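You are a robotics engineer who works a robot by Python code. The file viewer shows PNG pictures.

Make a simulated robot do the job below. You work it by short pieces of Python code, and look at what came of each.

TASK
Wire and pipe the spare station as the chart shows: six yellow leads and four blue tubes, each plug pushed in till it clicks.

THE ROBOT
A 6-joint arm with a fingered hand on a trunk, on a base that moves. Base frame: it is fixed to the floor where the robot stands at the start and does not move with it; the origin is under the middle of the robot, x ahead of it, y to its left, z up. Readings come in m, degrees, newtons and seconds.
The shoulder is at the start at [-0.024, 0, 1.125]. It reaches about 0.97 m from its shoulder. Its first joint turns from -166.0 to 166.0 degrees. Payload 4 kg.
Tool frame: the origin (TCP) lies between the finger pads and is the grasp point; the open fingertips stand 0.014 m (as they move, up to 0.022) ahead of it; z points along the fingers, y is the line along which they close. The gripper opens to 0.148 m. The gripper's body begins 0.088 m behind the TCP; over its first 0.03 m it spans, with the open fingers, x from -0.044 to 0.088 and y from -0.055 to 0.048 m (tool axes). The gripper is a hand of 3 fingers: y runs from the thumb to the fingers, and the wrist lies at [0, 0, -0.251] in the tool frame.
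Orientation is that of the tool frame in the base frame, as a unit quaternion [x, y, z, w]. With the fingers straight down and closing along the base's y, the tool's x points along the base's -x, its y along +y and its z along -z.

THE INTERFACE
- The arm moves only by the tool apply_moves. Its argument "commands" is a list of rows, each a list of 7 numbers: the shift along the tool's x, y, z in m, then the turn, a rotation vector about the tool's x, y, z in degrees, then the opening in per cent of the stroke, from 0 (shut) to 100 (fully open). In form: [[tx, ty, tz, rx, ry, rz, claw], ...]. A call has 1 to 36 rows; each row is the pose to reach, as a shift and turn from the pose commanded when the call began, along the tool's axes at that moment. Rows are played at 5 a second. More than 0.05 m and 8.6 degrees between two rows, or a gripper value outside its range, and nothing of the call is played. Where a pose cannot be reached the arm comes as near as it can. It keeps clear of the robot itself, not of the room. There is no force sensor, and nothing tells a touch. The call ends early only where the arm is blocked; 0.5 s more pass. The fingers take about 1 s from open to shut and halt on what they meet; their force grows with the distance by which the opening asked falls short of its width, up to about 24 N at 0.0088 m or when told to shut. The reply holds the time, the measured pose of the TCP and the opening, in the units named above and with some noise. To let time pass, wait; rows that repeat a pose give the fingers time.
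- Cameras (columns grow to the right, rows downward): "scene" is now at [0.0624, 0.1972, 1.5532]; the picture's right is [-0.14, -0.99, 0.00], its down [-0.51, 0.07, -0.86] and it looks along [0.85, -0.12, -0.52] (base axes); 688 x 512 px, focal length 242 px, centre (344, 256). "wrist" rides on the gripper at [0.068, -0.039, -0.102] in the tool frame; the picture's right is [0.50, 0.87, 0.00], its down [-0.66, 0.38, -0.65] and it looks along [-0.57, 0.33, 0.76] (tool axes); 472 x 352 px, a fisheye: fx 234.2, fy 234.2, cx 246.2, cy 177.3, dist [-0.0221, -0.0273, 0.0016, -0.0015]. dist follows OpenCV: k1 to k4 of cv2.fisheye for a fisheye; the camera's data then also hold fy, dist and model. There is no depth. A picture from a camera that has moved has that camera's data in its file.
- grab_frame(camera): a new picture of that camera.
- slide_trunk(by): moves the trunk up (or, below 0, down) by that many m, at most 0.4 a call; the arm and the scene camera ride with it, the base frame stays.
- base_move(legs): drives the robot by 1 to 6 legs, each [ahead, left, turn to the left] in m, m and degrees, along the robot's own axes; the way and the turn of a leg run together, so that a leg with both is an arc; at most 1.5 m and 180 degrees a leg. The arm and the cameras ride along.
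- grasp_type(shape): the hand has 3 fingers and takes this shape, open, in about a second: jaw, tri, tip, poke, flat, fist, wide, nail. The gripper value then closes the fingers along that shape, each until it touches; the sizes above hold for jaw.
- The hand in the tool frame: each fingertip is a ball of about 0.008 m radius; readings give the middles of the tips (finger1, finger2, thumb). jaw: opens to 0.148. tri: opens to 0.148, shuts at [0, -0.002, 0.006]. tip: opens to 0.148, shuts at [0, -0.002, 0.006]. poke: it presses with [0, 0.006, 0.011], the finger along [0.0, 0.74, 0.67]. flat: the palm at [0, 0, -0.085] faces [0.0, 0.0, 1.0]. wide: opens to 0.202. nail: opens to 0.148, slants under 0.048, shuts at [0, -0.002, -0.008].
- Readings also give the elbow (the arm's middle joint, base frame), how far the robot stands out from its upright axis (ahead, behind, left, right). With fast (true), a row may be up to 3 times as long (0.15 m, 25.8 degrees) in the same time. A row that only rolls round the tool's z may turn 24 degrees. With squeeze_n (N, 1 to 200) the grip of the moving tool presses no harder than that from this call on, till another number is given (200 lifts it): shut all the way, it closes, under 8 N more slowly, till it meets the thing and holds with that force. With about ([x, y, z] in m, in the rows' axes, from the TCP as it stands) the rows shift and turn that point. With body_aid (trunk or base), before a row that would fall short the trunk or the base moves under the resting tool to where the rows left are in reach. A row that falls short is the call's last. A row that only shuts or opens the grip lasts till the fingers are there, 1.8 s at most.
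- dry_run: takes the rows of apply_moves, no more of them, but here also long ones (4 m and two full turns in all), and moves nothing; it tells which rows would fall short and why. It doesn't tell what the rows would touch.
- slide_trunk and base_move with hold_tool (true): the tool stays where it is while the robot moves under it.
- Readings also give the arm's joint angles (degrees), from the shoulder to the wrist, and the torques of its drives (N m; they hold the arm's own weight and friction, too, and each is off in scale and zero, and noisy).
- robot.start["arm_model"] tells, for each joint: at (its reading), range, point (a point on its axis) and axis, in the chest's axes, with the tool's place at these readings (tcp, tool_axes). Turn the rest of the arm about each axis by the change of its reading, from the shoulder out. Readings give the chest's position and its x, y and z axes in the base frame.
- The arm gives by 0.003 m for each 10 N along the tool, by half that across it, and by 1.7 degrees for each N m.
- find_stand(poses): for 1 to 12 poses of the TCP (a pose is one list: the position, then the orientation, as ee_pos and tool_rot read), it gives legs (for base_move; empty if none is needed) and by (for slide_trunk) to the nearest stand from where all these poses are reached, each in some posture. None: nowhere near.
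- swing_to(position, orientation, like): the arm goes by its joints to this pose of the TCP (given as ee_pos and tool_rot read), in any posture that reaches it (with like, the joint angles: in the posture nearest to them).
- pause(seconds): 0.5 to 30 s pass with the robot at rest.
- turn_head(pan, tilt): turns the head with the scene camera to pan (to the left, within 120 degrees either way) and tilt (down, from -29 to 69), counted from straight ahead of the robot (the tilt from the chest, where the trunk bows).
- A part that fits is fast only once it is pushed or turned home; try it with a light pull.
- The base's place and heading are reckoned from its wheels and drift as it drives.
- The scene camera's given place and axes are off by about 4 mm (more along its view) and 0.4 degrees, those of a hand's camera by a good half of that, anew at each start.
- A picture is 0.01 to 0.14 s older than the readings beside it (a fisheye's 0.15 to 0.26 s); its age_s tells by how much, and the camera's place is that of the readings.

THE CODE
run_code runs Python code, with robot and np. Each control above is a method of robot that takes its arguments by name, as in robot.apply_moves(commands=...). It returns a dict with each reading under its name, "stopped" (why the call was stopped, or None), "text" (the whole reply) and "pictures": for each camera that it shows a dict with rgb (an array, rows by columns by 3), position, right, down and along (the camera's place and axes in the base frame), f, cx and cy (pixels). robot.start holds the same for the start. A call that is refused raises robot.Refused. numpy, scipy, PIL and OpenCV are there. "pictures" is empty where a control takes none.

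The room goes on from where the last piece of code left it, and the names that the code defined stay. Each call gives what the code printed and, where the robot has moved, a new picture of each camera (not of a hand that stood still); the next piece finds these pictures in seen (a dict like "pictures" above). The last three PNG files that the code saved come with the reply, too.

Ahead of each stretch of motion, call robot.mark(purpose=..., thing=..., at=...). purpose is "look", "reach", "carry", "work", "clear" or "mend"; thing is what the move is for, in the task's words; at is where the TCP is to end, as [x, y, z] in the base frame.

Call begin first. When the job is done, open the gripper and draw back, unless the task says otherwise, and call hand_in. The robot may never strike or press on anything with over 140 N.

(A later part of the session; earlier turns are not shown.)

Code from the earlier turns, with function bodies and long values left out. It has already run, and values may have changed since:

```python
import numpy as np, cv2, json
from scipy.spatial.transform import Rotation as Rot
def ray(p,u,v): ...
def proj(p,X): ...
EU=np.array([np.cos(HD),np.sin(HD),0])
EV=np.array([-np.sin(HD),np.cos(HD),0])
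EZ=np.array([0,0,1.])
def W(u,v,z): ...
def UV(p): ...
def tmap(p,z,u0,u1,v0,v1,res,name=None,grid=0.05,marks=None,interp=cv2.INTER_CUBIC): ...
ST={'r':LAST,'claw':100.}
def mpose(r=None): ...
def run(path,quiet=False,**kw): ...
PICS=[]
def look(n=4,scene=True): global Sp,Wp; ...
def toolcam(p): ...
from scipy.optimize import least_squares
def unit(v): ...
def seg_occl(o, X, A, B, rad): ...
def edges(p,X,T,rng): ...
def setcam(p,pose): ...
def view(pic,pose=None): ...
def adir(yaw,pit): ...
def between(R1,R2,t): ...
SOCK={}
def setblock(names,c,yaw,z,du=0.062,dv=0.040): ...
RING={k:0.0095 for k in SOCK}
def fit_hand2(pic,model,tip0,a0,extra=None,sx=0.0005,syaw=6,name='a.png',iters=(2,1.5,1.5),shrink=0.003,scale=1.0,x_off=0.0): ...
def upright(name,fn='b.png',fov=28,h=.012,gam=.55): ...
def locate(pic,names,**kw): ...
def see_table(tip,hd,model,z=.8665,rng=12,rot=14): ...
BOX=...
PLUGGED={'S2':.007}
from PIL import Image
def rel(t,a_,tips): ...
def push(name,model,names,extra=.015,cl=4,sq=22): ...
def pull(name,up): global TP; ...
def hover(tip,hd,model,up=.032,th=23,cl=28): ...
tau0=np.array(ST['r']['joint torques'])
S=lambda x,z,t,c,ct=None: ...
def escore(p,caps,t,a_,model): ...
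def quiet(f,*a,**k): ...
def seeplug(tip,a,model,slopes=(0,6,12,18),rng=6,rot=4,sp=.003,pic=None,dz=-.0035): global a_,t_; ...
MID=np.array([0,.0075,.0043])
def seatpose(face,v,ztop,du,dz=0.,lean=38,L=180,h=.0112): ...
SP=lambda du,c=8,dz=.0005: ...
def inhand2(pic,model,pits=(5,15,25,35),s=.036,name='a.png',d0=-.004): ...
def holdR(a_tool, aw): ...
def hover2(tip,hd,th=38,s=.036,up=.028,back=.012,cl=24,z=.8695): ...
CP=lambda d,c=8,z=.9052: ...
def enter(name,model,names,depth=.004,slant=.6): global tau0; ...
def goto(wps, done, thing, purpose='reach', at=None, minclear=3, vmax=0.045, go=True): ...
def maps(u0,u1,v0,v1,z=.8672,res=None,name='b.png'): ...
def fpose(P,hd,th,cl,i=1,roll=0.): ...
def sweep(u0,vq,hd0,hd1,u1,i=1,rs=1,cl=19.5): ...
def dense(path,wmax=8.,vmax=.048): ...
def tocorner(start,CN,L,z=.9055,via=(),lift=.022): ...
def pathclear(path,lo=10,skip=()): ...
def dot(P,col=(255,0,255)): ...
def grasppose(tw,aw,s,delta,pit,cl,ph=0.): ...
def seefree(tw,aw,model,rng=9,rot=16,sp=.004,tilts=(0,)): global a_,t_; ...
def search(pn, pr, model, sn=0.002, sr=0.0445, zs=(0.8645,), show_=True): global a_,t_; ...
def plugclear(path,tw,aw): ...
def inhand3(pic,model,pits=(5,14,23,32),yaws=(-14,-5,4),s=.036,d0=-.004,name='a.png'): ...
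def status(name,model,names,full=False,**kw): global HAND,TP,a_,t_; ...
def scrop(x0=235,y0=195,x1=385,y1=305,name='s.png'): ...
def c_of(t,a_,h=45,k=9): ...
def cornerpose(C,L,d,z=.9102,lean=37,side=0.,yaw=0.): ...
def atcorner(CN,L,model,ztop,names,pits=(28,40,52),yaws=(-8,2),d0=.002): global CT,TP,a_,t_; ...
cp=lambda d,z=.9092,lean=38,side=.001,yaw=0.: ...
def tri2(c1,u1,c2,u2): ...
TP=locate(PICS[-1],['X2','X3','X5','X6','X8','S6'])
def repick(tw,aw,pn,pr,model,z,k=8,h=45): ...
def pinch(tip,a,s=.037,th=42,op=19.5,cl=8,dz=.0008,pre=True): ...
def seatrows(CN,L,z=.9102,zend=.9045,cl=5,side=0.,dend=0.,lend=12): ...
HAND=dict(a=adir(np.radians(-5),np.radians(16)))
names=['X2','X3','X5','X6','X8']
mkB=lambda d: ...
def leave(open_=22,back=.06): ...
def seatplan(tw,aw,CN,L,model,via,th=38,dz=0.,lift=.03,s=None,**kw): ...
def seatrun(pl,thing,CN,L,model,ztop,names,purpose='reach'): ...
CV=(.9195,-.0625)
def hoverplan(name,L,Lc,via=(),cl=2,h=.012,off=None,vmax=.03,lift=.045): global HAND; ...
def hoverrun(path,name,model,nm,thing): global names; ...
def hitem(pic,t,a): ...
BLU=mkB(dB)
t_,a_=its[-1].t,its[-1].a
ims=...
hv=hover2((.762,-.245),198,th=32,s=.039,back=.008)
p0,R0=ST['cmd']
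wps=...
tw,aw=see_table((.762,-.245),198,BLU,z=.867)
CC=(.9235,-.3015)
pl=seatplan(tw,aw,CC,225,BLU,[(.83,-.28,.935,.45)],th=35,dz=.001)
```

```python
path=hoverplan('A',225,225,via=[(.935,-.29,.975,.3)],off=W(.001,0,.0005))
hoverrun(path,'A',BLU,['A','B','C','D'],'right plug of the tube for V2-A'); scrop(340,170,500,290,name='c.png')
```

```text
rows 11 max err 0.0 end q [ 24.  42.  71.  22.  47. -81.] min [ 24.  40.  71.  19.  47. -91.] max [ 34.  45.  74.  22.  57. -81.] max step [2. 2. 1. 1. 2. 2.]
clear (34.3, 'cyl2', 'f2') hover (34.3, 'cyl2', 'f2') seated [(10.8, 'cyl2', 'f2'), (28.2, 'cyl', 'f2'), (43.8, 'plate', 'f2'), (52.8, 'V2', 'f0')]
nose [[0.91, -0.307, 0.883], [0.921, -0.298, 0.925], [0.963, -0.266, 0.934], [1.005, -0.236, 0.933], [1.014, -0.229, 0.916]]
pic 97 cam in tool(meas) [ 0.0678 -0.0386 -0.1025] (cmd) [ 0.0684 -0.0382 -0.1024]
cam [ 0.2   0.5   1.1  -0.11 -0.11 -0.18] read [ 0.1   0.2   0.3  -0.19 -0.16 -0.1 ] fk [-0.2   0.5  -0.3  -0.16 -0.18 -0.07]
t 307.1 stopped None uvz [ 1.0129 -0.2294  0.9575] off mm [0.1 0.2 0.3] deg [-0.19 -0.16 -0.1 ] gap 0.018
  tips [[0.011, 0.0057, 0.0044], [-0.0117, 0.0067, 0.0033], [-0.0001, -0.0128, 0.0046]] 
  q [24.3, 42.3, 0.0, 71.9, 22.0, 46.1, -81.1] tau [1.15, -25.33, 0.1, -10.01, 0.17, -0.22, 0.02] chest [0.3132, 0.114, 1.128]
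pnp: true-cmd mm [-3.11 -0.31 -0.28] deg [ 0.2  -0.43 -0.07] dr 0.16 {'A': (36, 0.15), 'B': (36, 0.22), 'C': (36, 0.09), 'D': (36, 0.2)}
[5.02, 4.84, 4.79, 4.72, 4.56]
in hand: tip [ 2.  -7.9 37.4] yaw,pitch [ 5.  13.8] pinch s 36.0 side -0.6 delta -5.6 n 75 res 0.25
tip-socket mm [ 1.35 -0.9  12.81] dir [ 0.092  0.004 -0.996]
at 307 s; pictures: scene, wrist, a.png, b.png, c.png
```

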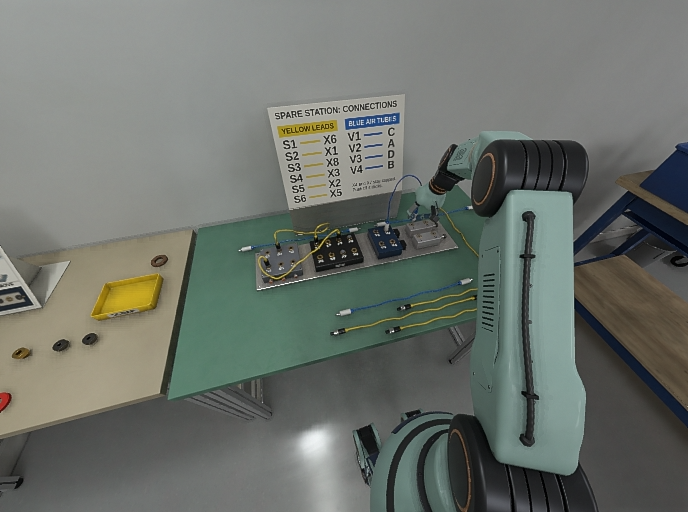

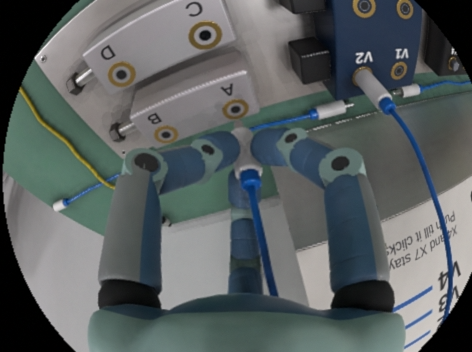

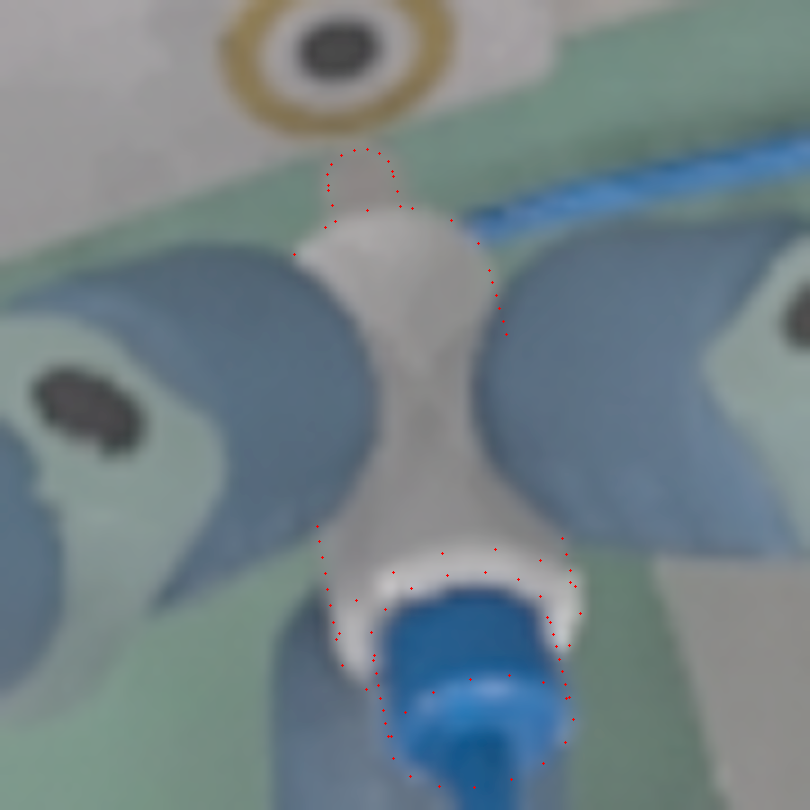

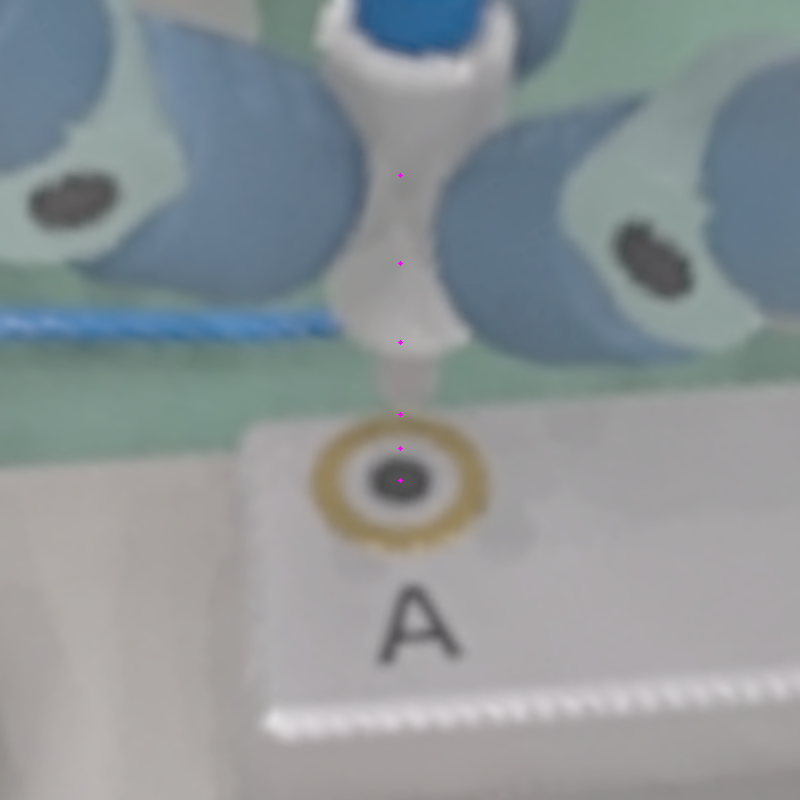

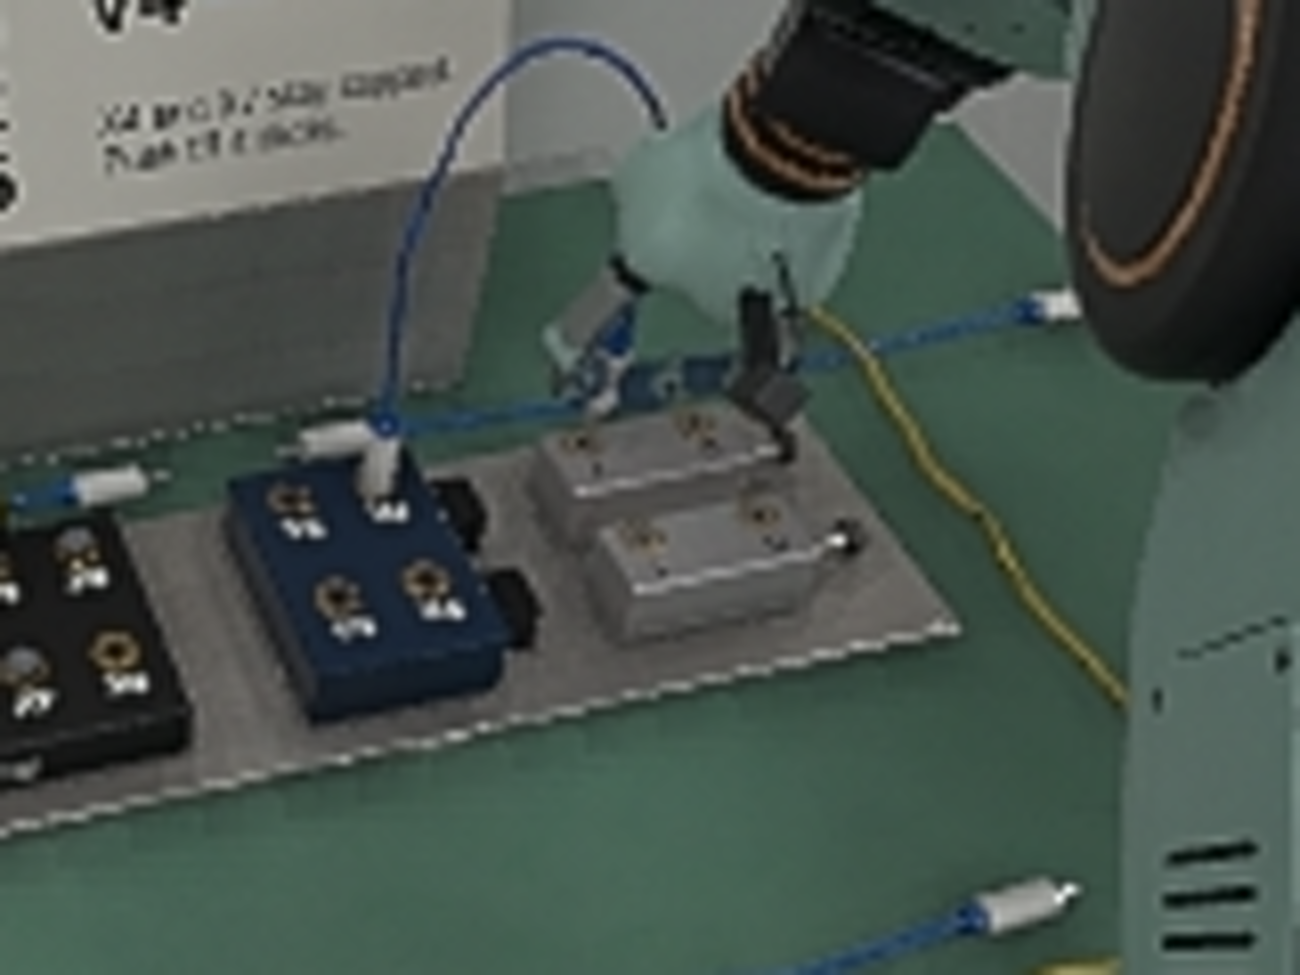

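```python
old={k:SOCK[k].copy() for k in 'ABCD'}
def bundle(pics,names,fixed,c,yaw,z,du,dv,ring):
    # port block + one pose per picture, tied by the fixed sockets and the arm's readings
    flat=[k for row in names for k in row]; an=np.radians(np.arange(0,360,10)); D=np.cos(an)[:,None]*EU+np.sin(an)[:,None]*EV; T=-np.sin(an)[:,None]*EU+np.cos(an)[:,None]*EV
    allk=flat+fixed; TT=np.vstack([T]*len(allk)); n=len(pics)
    def pts(x):
        setblock(names,x[:2],x[3]*20,x[2],x[5],x[6]); return np.vstack([SOCK[k]+(x[4] if k in flat else RING[k]-.0002)*D for k in allk])
    x0=np.r_[c,z,yaw/20,ring,du,dv,np.zeros(6*n)]; x=x0.copy()
    for j,(pic,ps) in enumerate(pics): x[7+6*j:10+6*j]=ps[0]-pic['cmd'][0]; x[10+6*j:13+6*j]=Rot.from_matrix(ps[1]@pic['cmd'][1].T).as_rotvec()/5
    pose=lambda x,j:(pics[j][0]['cmd'][0]+x[7+6*j:10+6*j],Rot.from_rotvec(x[10+6*j:13+6*j]*5).as_matrix()@pics[j][0]['cmd'][1])
    for rng in (3,2,1.5):
        X=pts(x); obs=[]
        for j,(pic,_) in enumerate(pics):
            p,caps=view(pic,pose(x,j)); v=np.ones(len(X),bool)
            for A,B,rd in caps: v&=~seg_occl(p['position'],X,A,B,rd+.001)
            uv=proj(p,X); v&=(uv[:,0]>3)&(uv[:,0]<468)&(uv[:,1]>3)&(uv[:,1]<348)&(np.hypot(uv[:,0]-246,uv[:,1]-177)<232)&~((uv[:,1]>292)&(uv[:,0]>85)&(uv[:,0]<408))
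            e,nr,ok,gm=edges(p,X,TT,rng); obs.append((v&ok,e,nr))
        def f(x):
            X=pts(x); r_=np.concatenate([((proj(setcam(pics[j][0]['W'],pose(x,j)),X)-e)*nr).sum(1)[m]/.4 for j,(m,e,nr) in enumerate(obs)])
            y=x[7:].reshape(n,6); mean=y[:,:3].mean(0)
            return np.r_[np.sign(r_)*np.sqrt(np.log1p(r_**2)),(x[:7]-x0[:7])/np.r_[.005,.005,.004,.0005,.001,.002,.002],((y[:,:3]-mean)/.0012).ravel(),mean/.003,(np.degrees(y[:,3:]*5)/.2).ravel()]
        s=least_squares(f,x,x_scale=1e-3); x=s.x
    pts(x); print('centre',np.round(x[:3],4),'yaw',round(x[3]*20,4),'ring,du,dv',np.round(x[4:7]*1000,2),'med',np.median(np.abs(s.fun)).round(2))
    print([np.round(UV(x[7+6*j:10+6*j])*1000,1) for j in range(n)])
    for k in flat: RING[k]=x[4]+.0002
    return x
Cn=[['A','B'],['C','D']]
ps=[(PICS[i],quiet(locate,PICS[i],['A','B','C','D'])) for i in (44,58,96,97)]
x=bundle(ps,Cn,['V1','V3','V4'],(.9841,-.2565),-.009,.9046,.0615,.0554,.0092)
print({k:np.round(UV(SOCK[k]),4) for k in 'ABCD'})
status('A',BLU,names)
```

```text
centre [ 0.9861 -0.2575  0.903 ] yaw -0.0088 ring,du,dv [ 9.35 61.95 56.24] med 0.37
[array([-0.3, -1.4, -0.7]), array([-0.9, -1.2, -0. ]), array([-1. , -1.7,  1. ]), array([-1.7, -0.6, -0.4])]
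{'A': array([ 1.0173, -0.2296,  0.903 ]), 'B': array([ 1.0168, -0.2859,  0.903 ]), 'C': array([ 0.9554, -0.2291,  0.903 ]), 'D': array([ 0.9549, -0.2853,  0.903 ])}
pnp: true-cmd mm [-1.76 -0.58 -0.47] deg [ 0.02 -0.09 -0.14] dr -0.21 {'A': (36, 0.16), 'B': (36, 0.18), 'C': (36, 0.09), 'D': (36, 0.2)}
in hand: tip [ 2.  -7.9 37.4] yaw,pitch [ 5.  13.7] pinch s 36.0 side -0.6 delta -5.7 n 75 res 0.26
tip-socket mm [ 0.29 -0.79 14.24] dir [ 0.087  0.001 -0.996]
at 307 s; pictures: a.png
```

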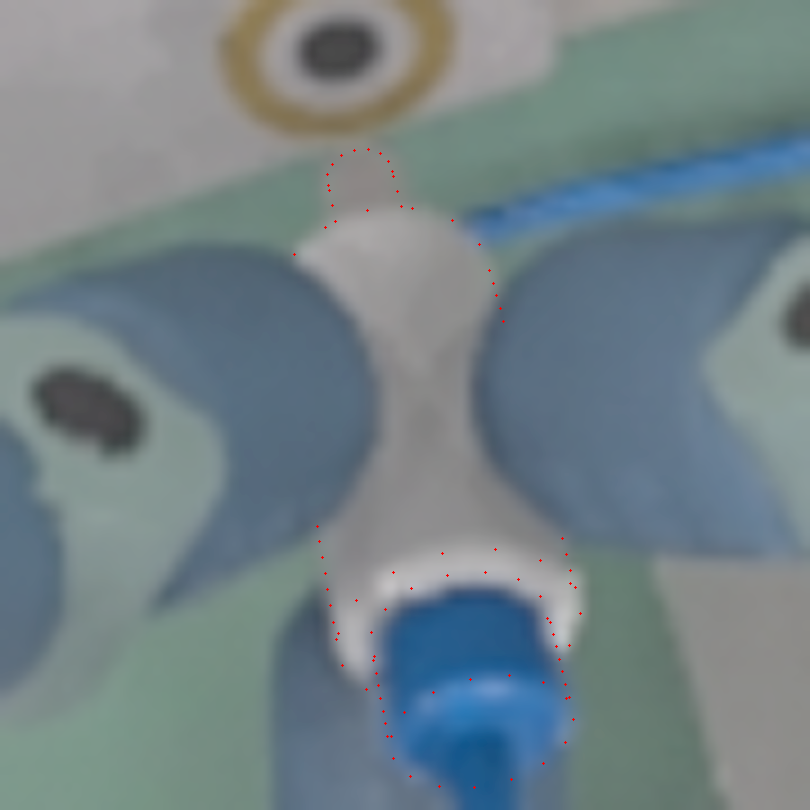

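```python
def tipoff(name): return UV(TP[0]+TP[1]@HAND['tip']-SOCK[name])*1000
def insert(name,model,skip_enter=False):
    blue=model is BLU; ims=[]; grab=lambda: ims.append(cv2.resize(upright(name,None,fov=22,h=.010,gam=.5)[1],(520,520)))
    def out(msg):
        Image.fromarray(np.hstack(ims)).save('b.png'); print('==>',msg)
    if not skip_enter: enter(name,model,names,slant=.5)
    grab(); o=tipoff(name)
    if np.hypot(*o[:2])>1.1 or o[2]>.8: return out('not centred')
    push(name,model,names,extra=.019 if blue else .0165,cl=ST['claw'],sq=22); grab(); o=tipoff(name); F=(ST['r']['joint torques'][1]-tau0[1])/.655
    if o[2]>(-10.3 if blue else -8.3) or F<14: return out('not home')
    dz=mpose()[0][2]-ST['cmd'][0][2]; z1=TP[0][2]
    pull(name,dz+.0035); grab(); out('pulled: hand rose %.1f mm'%((TP[0][2]-z1)*1000)); PLUGGED[name]=.0075
insert('A',BLU)
```

```text
pic 98 cam in tool(meas) [ 0.0677 -0.0394 -0.1018] (cmd) [ 0.0685 -0.0384 -0.104 ]
cam [-0.2  0.3  2.5 -0.1 -0.1 -0.2] read [-0.1   0.6   2.7  -0.07 -0.2  -0.15] fk [ 0.6  -0.    1.5  -0.1  -0.18 -0.22]
t 309.0 stopped None uvz [ 1.0159 -0.2281  0.9421] off mm [-0.1  0.6  2.7] deg [-0.07 -0.2  -0.15] gap 0.0179
  tips [[0.011, 0.0057, 0.0044], [-0.0112, 0.0069, 0.0043], [-0.0003, -0.0123, 0.0038]] 
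  q [23.4, 46.7, 0.0, 65.0, 17.1, 52.2, -75.8] tau [0.89, -24.8, -0.15, -8.62, 0.13, -0.4, 0.07] chest [0.3141, 0.1151, 1.1287]
pnp: true-cmd mm [-1.52 -0.87  1.4 ] deg [-0.05 -0.25 -0.21] dr -0.24 {'A': (23, 0.18), 'B': (14, 0.3), 'C': (36, 0.17), 'D': (36, 0.19)}
in hand: tip [ 2.3 -8.1 36.9] yaw,pitch [ 5.2 14.6] pinch s 35.2 side -0.5 delta -5.7 n 73 res 0.24
tip-socket mm [-0.12 -0.28 -1.73] dir [-0.011 -0.007 -1.   ]
F 0.8
pic 99 cam in tool(meas) [ 0.0687 -0.0385 -0.1022] (cmd) [ 0.0699 -0.0369 -0.1102]
cam [-1.    1.5   9.4  -0.23 -0.48 -0.22] read [-0.7   0.8   9.   -0.18 -0.56 -0.07] fk [-0.3  -1.    9.6  -0.21 -0.5  -0.17]
t 310.9 stopped None uvz [ 1.0152 -0.228   0.9294] off mm [-0.7  0.8  9. ] deg [-0.18 -0.56 -0.07] gap 0.0191
  tips [[0.0114, 0.0063, 0.0029], [-0.0119, 0.0064, 0.0032], [0.0006, -0.0109, 0.0031]] 
  q [23.3, 47.6, 0.0, 65.6, 17.5, 50.5, -76.4] tau [-0.88, -15.47, -0.24, -3.58, -0.03, -0.26, 0.04] chest [0.3129, 0.1134, 1.1302]
pnp: true-cmd mm [-2.23 -1.    8.15] deg [-0.19 -0.6  -0.21] dr -0.26 {'A': (12, 0.21), 'C': (36, 0.18), 'D': (36, 0.17)}
in hand: tip [ 2.  -7.  35.4] yaw,pitch [ 5.1 13.7] pinch s 34.7 side -0.8 delta -5.3 n 62 res 0.23
tip-socket mm [ -0.    -0.15 -12.22] dir [ 0.007 -0.001 -1.   ]
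F 15.1
pic 100 cam in tool(meas) [ 0.0696 -0.0391 -0.1021] (cmd) [ 0.0703 -0.039  -0.1013]
cam [-1.4   1.6  -0.6  -0.01 -0.04 -0.18] read [-0.1   0.3  -0.6  -0.01 -0.11 -0.14] fk [-0.8   1.2  -1.7  -0.02 -0.   -0.17]
t 312.2 stopped None uvz [ 1.0159 -0.2284  0.9323] off mm [-0.1  0.3 -0.6] deg [-0.01 -0.11 -0.14] gap 0.0185
  tips [[0.0114, 0.0052, 0.004], [-0.0119, 0.0064, 0.0032], [-0.0002, -0.0122, 0.0041]] 
  q [23.3, 47.4, 0.0, 65.4, 17.3, 51.3, -76.1] tau [1.32, -31.13, -0.06, -14.0, 0.49, -1.3, 0.02] chest [0.3135, 0.1151, 1.1296]
pnp: true-cmd mm [-1.9  -0.95 -2.35] deg [ 0.11 -0.08 -0.2 ] dr -0.21 {'A': (12, 0.19), 'C': (36, 0.17), 'D': (36, 0.2)}
F -8.9
==> pulled: hand rose 2.0 mm
at 312 s; pictures: scene, wrist, a.png, b.png
```

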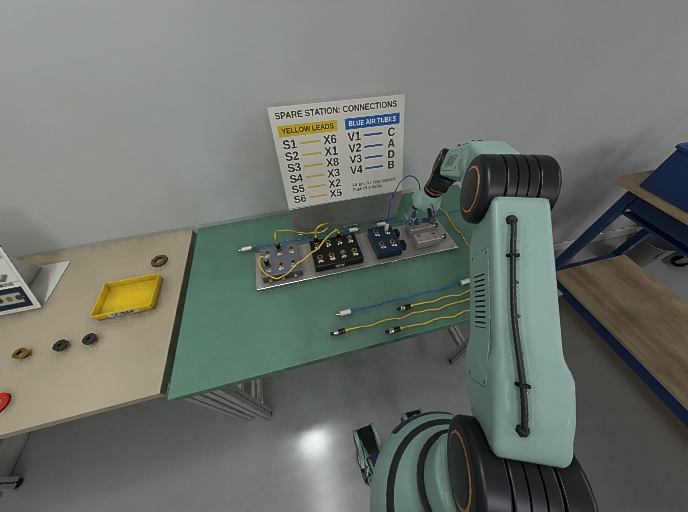

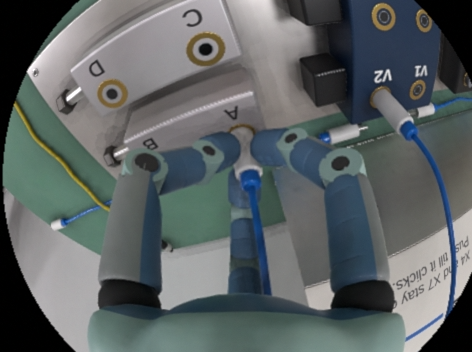

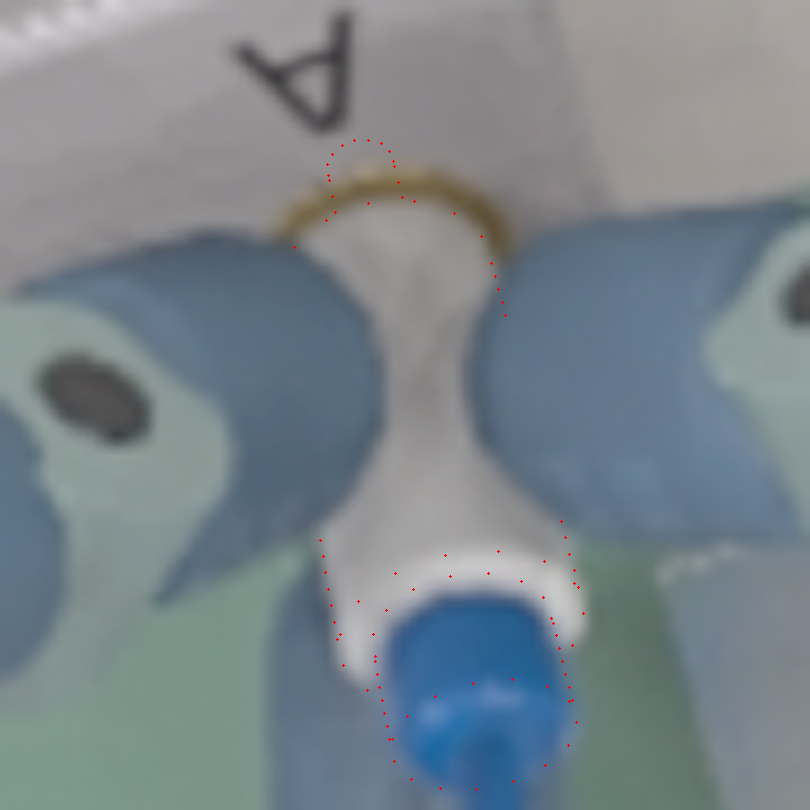

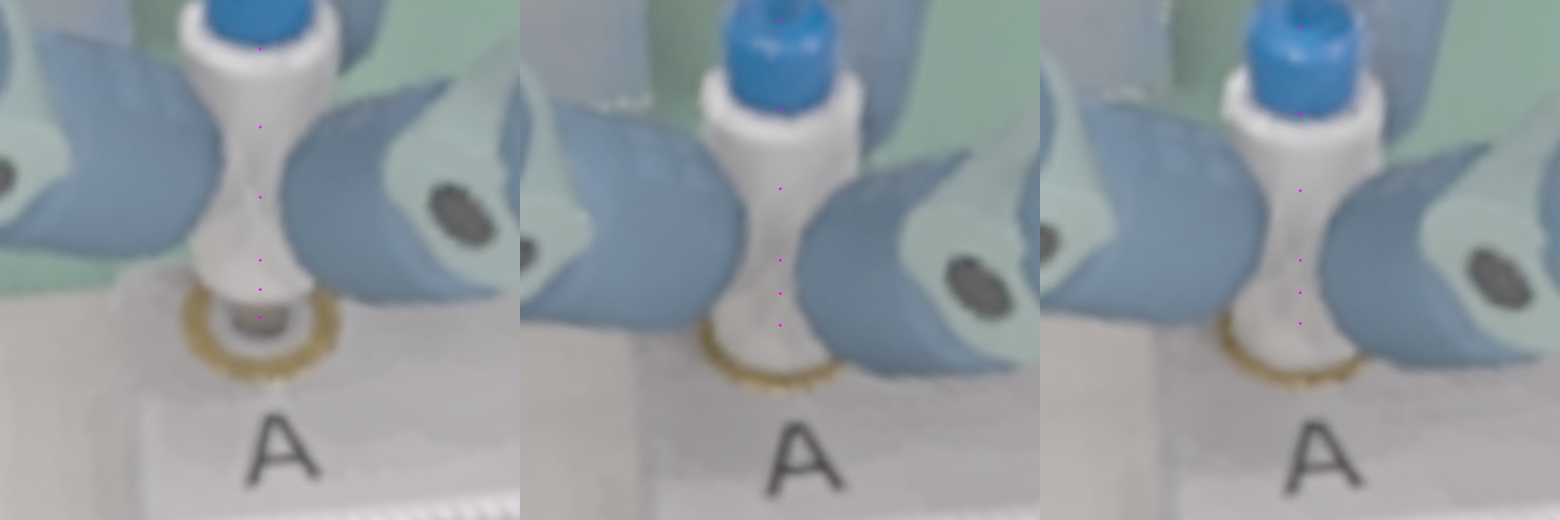

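```python
BOX['cyl']=(.9245,.9665,-.3025,-.2135,.85,.9035); BOX['cyl2']=(.987,1.028,-.3025,-.2135,.85,.9035)
hv=hover2((.7565,.1287),90.6,th=38,s=.039)
p0,R0=ST['cmd']
wps=[(W(.97,-.235,1.03),between(R0,hv[1],.05),24),(W(.85,-.10,1.01),between(R0,hv[1],.5),24),(hv[0]+EZ*.035-EV*.01,between(R0,hv[1],.97),24),hv]
goto(wps,'tube V2-A','left plug of the tube for V4-B')
tw,aw=see_table((.7565,.1287),90.6,BLU,z=.867); scrop(300,160,500,330,name='c.png')
```

```text
rows 24 max err 0.0 end q [ 10.  27. 125.  58.  47.  28.] min [ 10.  22.  65.  14.  47. -76.] max [ 25.  48. 125.  58.  65.  31.] max step [1. 5. 4. 5. 3. 8.]
clear [(1.1, 'A', 'f1'), (8.3, 'A', 'f1'), (10.3, 'A', 'f1'), (27.7, 'A', 'f1')] (26.8, 'table', 'f0')
pic 101 cam in tool(meas) [ 0.0679 -0.0409 -0.1009] (cmd) [ 0.0688 -0.0415 -0.101 ]
cam [ 1.1   2.4   0.7   0.05 -0.09 -0.04] read [0.8  0.5  0.5  0.09 0.04 0.03] fk [ 0.5   0.5   0.9  -0.02 -0.01 -0.13]
t 318.6 stopped None uvz [0.7578 0.082  0.9081] off mm [0.8 0.5 0.5] deg [0.09 0.04 0.03] gap 0.0355
  tips [[0.0223, 0.0121, 0.006], [-0.0221, 0.0135, 0.0058], [0.0002, -0.0244, 0.0067]] 
  q [10.3, 26.6, 0.0, 124.7, 58.1, 47.2, 28.6] tau [0.07, -17.87, -0.12, -4.78, 0.17, 0.86, 0.05] chest [0.3133, 0.1152, 1.1296]
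tip [0.7521 0.1305 0.867 ] dir 91.5 n 79 res 0.13
at 319 s; pictures: scene, wrist, a.png, c.png
```

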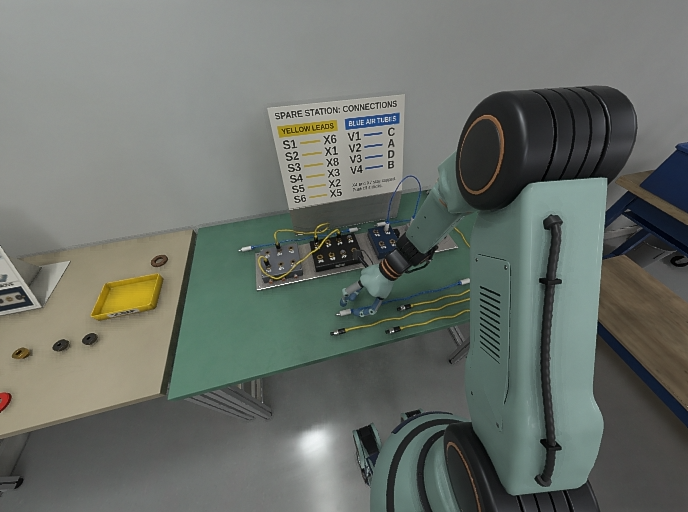

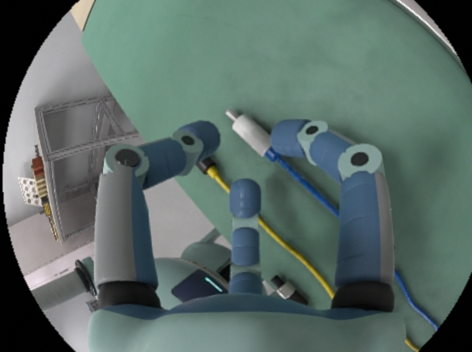

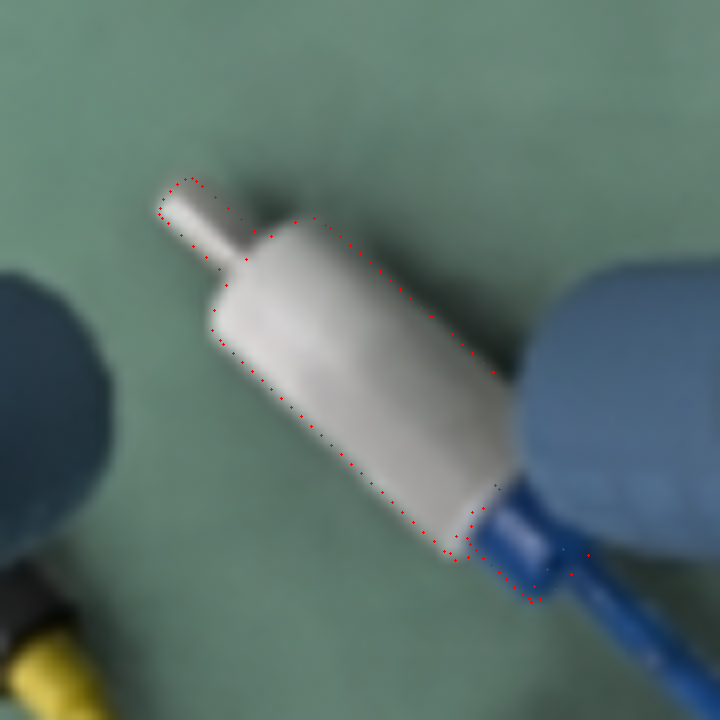

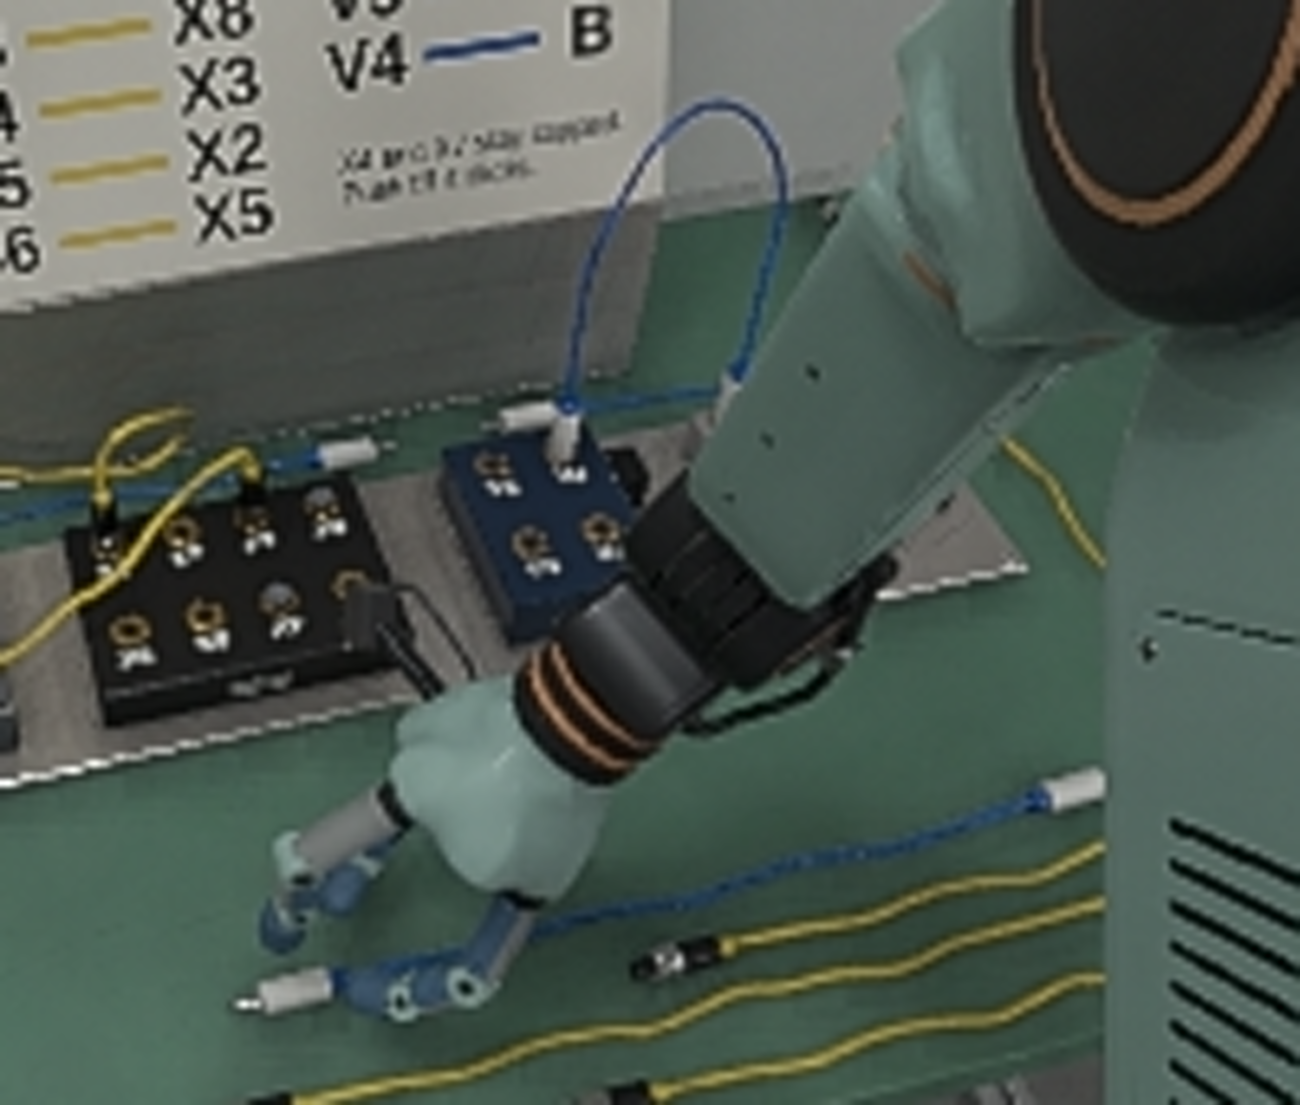

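```python
pl=seatplan(tw,aw,CV,135,BLU,[(.79,.055,.945,.3),(.85,-.005,.95,.68)])
seatrun(pl,'left plug of the tube for V4-B',CV,135,BLU,.9035,['V1','V3','V4','X8'])
```

```text
rows 30 max err 0.0 end q [  2.  31. 102. -15.  32.  55.] min [-11.  16. 102. -97.  24.  24.] max [  9.  31. 125.  62.  46. 144.] max step [ 2.  4.  3. 19.  4. 15.]
down [(15.3, 'table', 'f0'), (5.1, 'table', 'f0'), (1.6, 'table', 'f0'), (-1.0, 'table', 'f0'), (0.2, 'table', 'f0')]
carry (22.5, 'plate', 'f2')
slip [(8.2, 'V', 'f1'), (6.4, 'V', 'f1'), (4.4, 'V', 'f1'), (3.0, 'V', 'f1'), (2.7, 'V', 'f1'), (2.3, 'V', 'f1'), (2.0, 'V', 'f1'), (1.6, 'V', 'f1')]
pic 102 cam in tool(meas) [ 0.0677 -0.0378 -0.1005] (cmd) [ 0.0688 -0.0393 -0.1034]
cam [ 0.5   1.3   1.2   0.22 -0.18 -0.04] read [-0.6   2.5   2.3   0.14 -0.06  0.03] fk [-1.1   1.3   0.5   0.24 -0.   -0.12]
319.9 [[0.0173, 0.0096, 0.0055], [-0.0178, 0.0101, 0.0046], [-0.0002, -0.0208, 0.0057]] [0.22, -17.89, 0.0, -3.44, 0.06, 0.59, 0.05]
328.8 [[0.0135, 0.0046, 0.0029], [-0.0129, 0.0046, 0.0041], [0.0, -0.0151, 0.0043]] [2.38, -19.69, -0.22, -7.27, -0.38, 1.69, 0.12]
330.8 [[0.0122, 0.0081, 0.0051], [-0.015, 0.007, 0.0047], [0.0005, -0.0187, 0.0048]] [0.87, -21.54, -0.06, -9.13, -0.15, -0.55, 0.0]
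t 331.4 stopped None uvz [ 0.9131 -0.0542  0.9114] off mm [-0.6  2.5  2.3] deg [ 0.14 -0.06  0.03] gap 0.0228
  tips [[0.0134, 0.008, 0.0043], [-0.015, 0.007, 0.0047], [0.0005, -0.0187, 0.0048]] 
  q [2.1, 30.7, 0.0, 101.7, -14.5, 32.0, 54.7] tau [0.21, -21.72, -0.25, -8.62, -0.09, -0.57, 0.03] chest [0.3128, 0.1149, 1.1289]
[4.57, 4.47, 4.14, 3.81, 3.39]
in hand: tip [ 5.  -8.8 37.5] yaw,pitch [8.7 7.9] pinch s 35.4 side 0.1 delta -11.5 n 64 res 0.16
pnp: true-cmd mm [ 2.54 -0.02  2.39] deg [ 0.68 -0.34  0.02] dr 0.00 {'V1': (36, 0.16), 'V4': (21, 0.28), 'X8': (26, 0.08)}
tip [ 0.9194 -0.0533  0.8713] dir [ 0.16  0.07 -0.98] apex at s 32.3, axis out 8.7 side -1.2 nut side -4.8 out 7.2
at 332 s; pictures: scene, wrist, a.png, b.png
```

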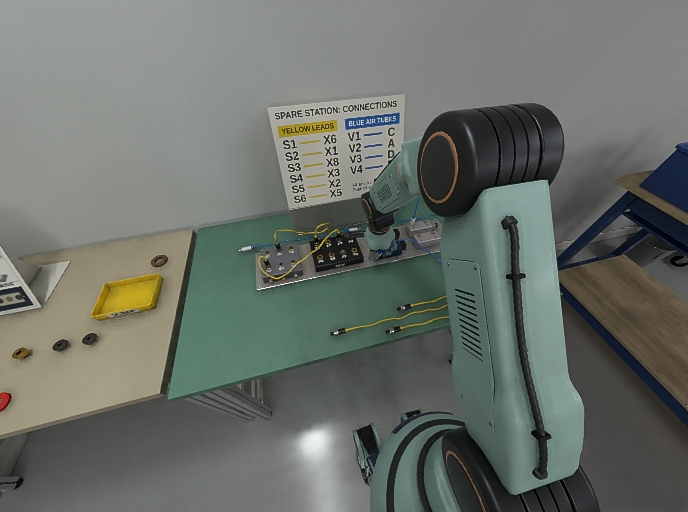

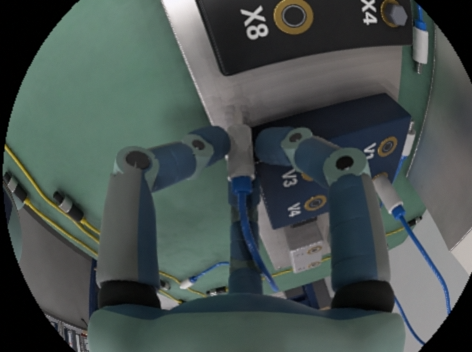

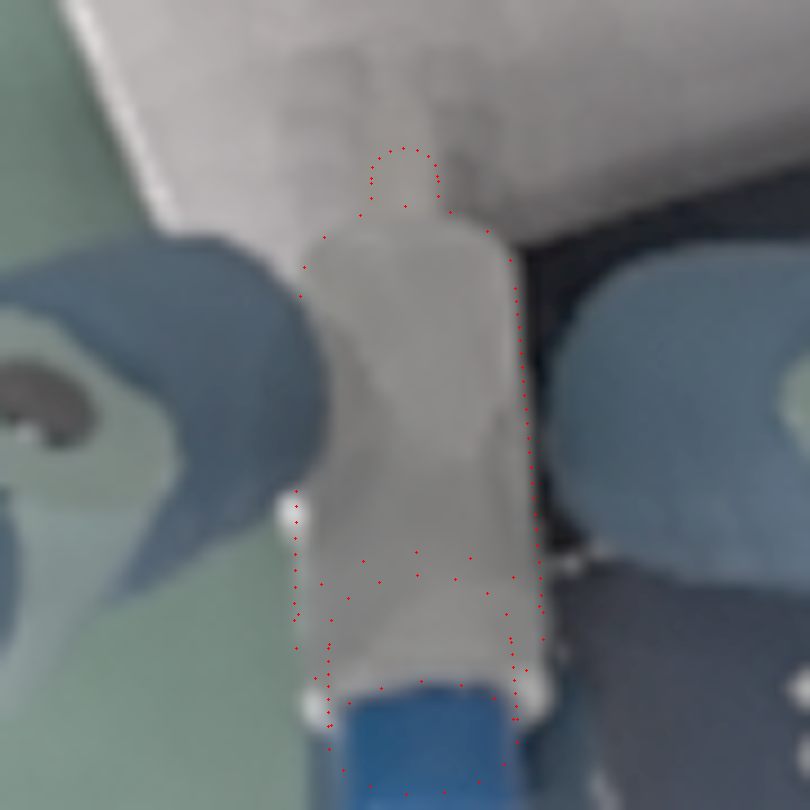

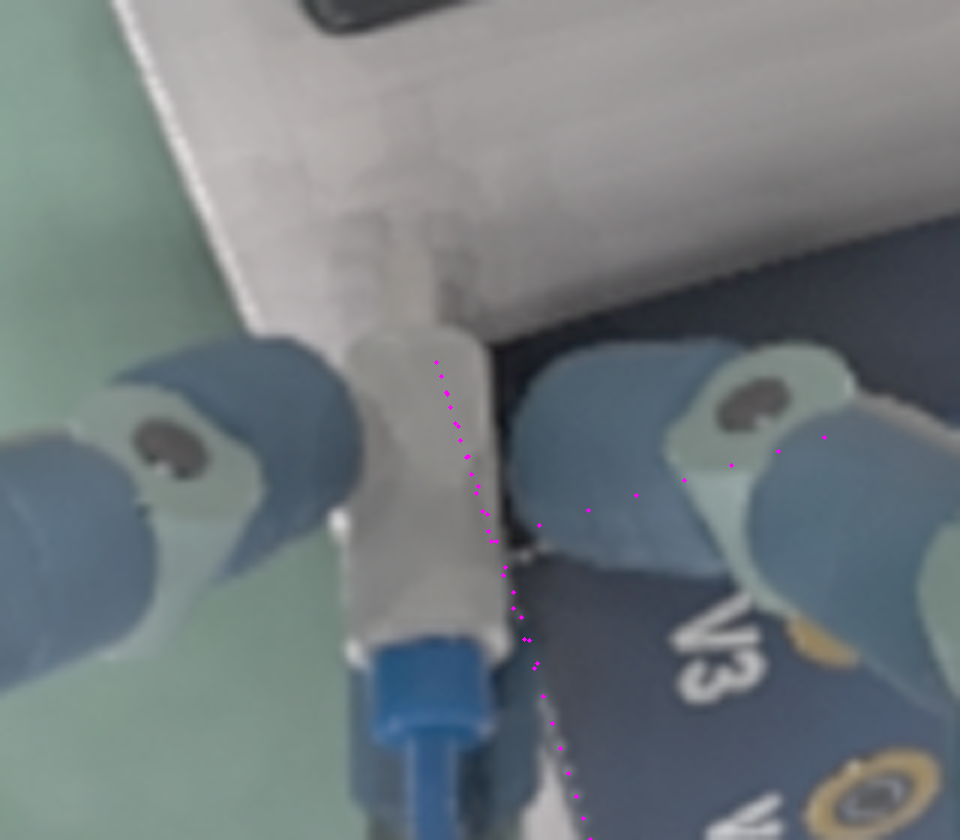

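```python
def refit(pn,pr,model,syaw=25):
    global t_,a_
    L=model[-1][1]; pic=PICS[-1]; p=toolcam(pic['W']); p.pop('_f',None); tips=np.array(pic['r']['fingertips']); o=p['position']; d1=ray(p,*pn); d2=ray(p,*pr); c=tips.mean(0)
    def f(x):
        A=o+d1*x[0]; B=o+d2*x[1]; a=unit(A-B); d=[np.linalg.norm(np.cross(t-A,a)) for t in tips]
        return [(np.linalg.norm(A-B)-L)/.0005,(d[0]-d[1])/.001,(d[2]-(d[0]+d[1])/2)/.002]
    x=least_squares(f,[.155,.115],x_scale=1e-3).x; A=o+d1*x[0]; a=unit(A-o-d2*x[1]); rel(A,a,tips)
    t_,a_=fit_hand2(pic,model,A,a,syaw=syaw,iters=(1.5,1.5)); rel(t_,a_,tips)
refit((237.5,109),(241.5,190),BLU)
tw2=TP[0]+TP[1]@t_; print(np.round(UV(tw2),4),np.round(UV(TP[1]@a_),2))
```

```text
s 35.4 side -0.4 delta -10.6 yaw 24.1 pitch 19.2 tip dists [17.8 17.1 13.3] s of tips [29.9 40.9 26.8]
in hand: tip [ 12.7 -13.9  30.5] yaw,pitch [22.7 18.7] pinch s 34.3 side -0.1 delta -11.1 n 71 res 0.19
s 34.3 side -0.1 delta -11.1 yaw 22.7 pitch 18.7 tip dists [17.9 17.8 13. ] s of tips [29.1 39.4 25.8]
[ 0.9203 -0.0422  0.879 ] [ 0.2   0.36 -0.91]
at 332 s; pictures: a.png
```

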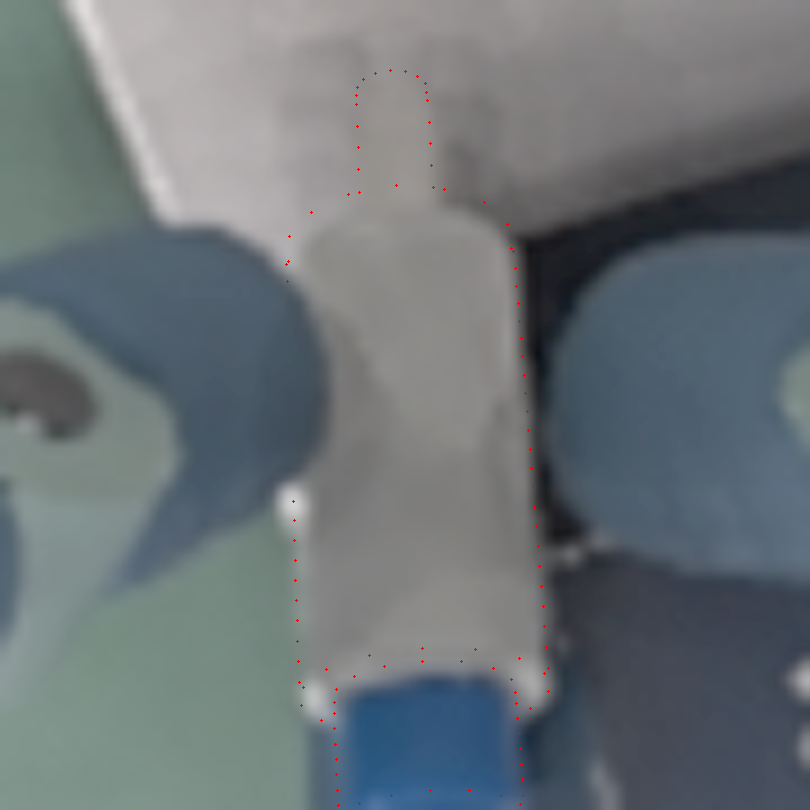

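```python
p0,R0=ST['cmd']
st=[(p0+W(.001,.005,-.0005),R0,5),(p0+W(.002,.010,-.001),R0,5)]; print(pathclear(st))
run(st,quiet=True,squeeze_n=2)
a_=adir(np.radians(8),np.radians(11)); t_=MID+a_*.036
path=hoverplan('V4',100,135,via=[(.925,-.075,.972,.5)],off=W(.003,-.0015,.001))
hoverrun(path,'V4',BLU,['V1','V3','V4','X8'],'left plug of the tube for V4-B'); scrop(340,160,500,320,name='c.png')
```

```text
[(0.4, 'V', 'f1'), (-0.8, 'V', 'f1')]
rows 11 max err 0.0 end q [  8.  41.  73. -10.  63.  77.] min [  1.  27.  72. -15.  32.  55.] max [  8.  41. 101.  -9.  64.  77.] max step [2. 3. 7. 1. 5. 5.]
clear (21.8, 'V2', 'f0') hover (21.8, 'V2', 'f0') seated [(8.3, 'V2', 'f0'), (12.5, 'V', 'f2'), (44.0, 'plate', 'f2'), (56.0, 'table', 'f2')]
nose [[0.919, -0.044, 0.883], [0.92, -0.053, 0.92], [0.931, -0.082, 0.932], [0.951, -0.119, 0.932], [0.955, -0.128, 0.915]]
pic 103 cam in tool(meas) [ 0.0699 -0.04   -0.1015] (cmd) [ 0.0678 -0.0397 -0.1035]
cam [ 0.4   0.8   1.3   0.06 -0.24  0.09] read [-1.6  -0.1   1.9   0.15 -0.17  0.02] fk [-1.1   1.1   0.4   0.11 -0.18  0.14]
t 337.9 stopped None uvz [ 0.9543 -0.127   0.9562] off mm [-1.6 -0.1  1.9] deg [ 0.15 -0.17  0.02] gap 0.0209
  tips [[0.0108, 0.0068, 0.0042], [-0.0121, 0.0053, 0.0033], [0.0, -0.0128, 0.0027]] 
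  q [8.2, 40.4, 0.0, 73.2, -9.4, 62.7, 76.6] tau [0.25, -25.09, -0.06, -9.11, -0.12, 0.14, 0.02] chest [0.3129, 0.1149, 1.1289]
pnp: true-cmd mm [ 5.27 -4.02  0.88] deg [ 1.39 -0.53 -0.06] dr -0.26 {'V1': (27, 0.19), 'V3': (36, 0.42), 'V4': (21, 0.31), 'X8': (24, 0.18)}
[4.36, 4.06, 4.05, 4.03, 3.96]
in hand: tip [  6.5 -10.8  39.6] yaw,pitch [10.4 17.1] pinch s 39.8 side -0.5 delta -5.4 n 56 res 0.19
tip-socket mm [3.21 3.8  8.47] dir [ 0.055  0.188 -0.981]
at 338 s; pictures: scene, wrist, a.png, b.png, c.png
```

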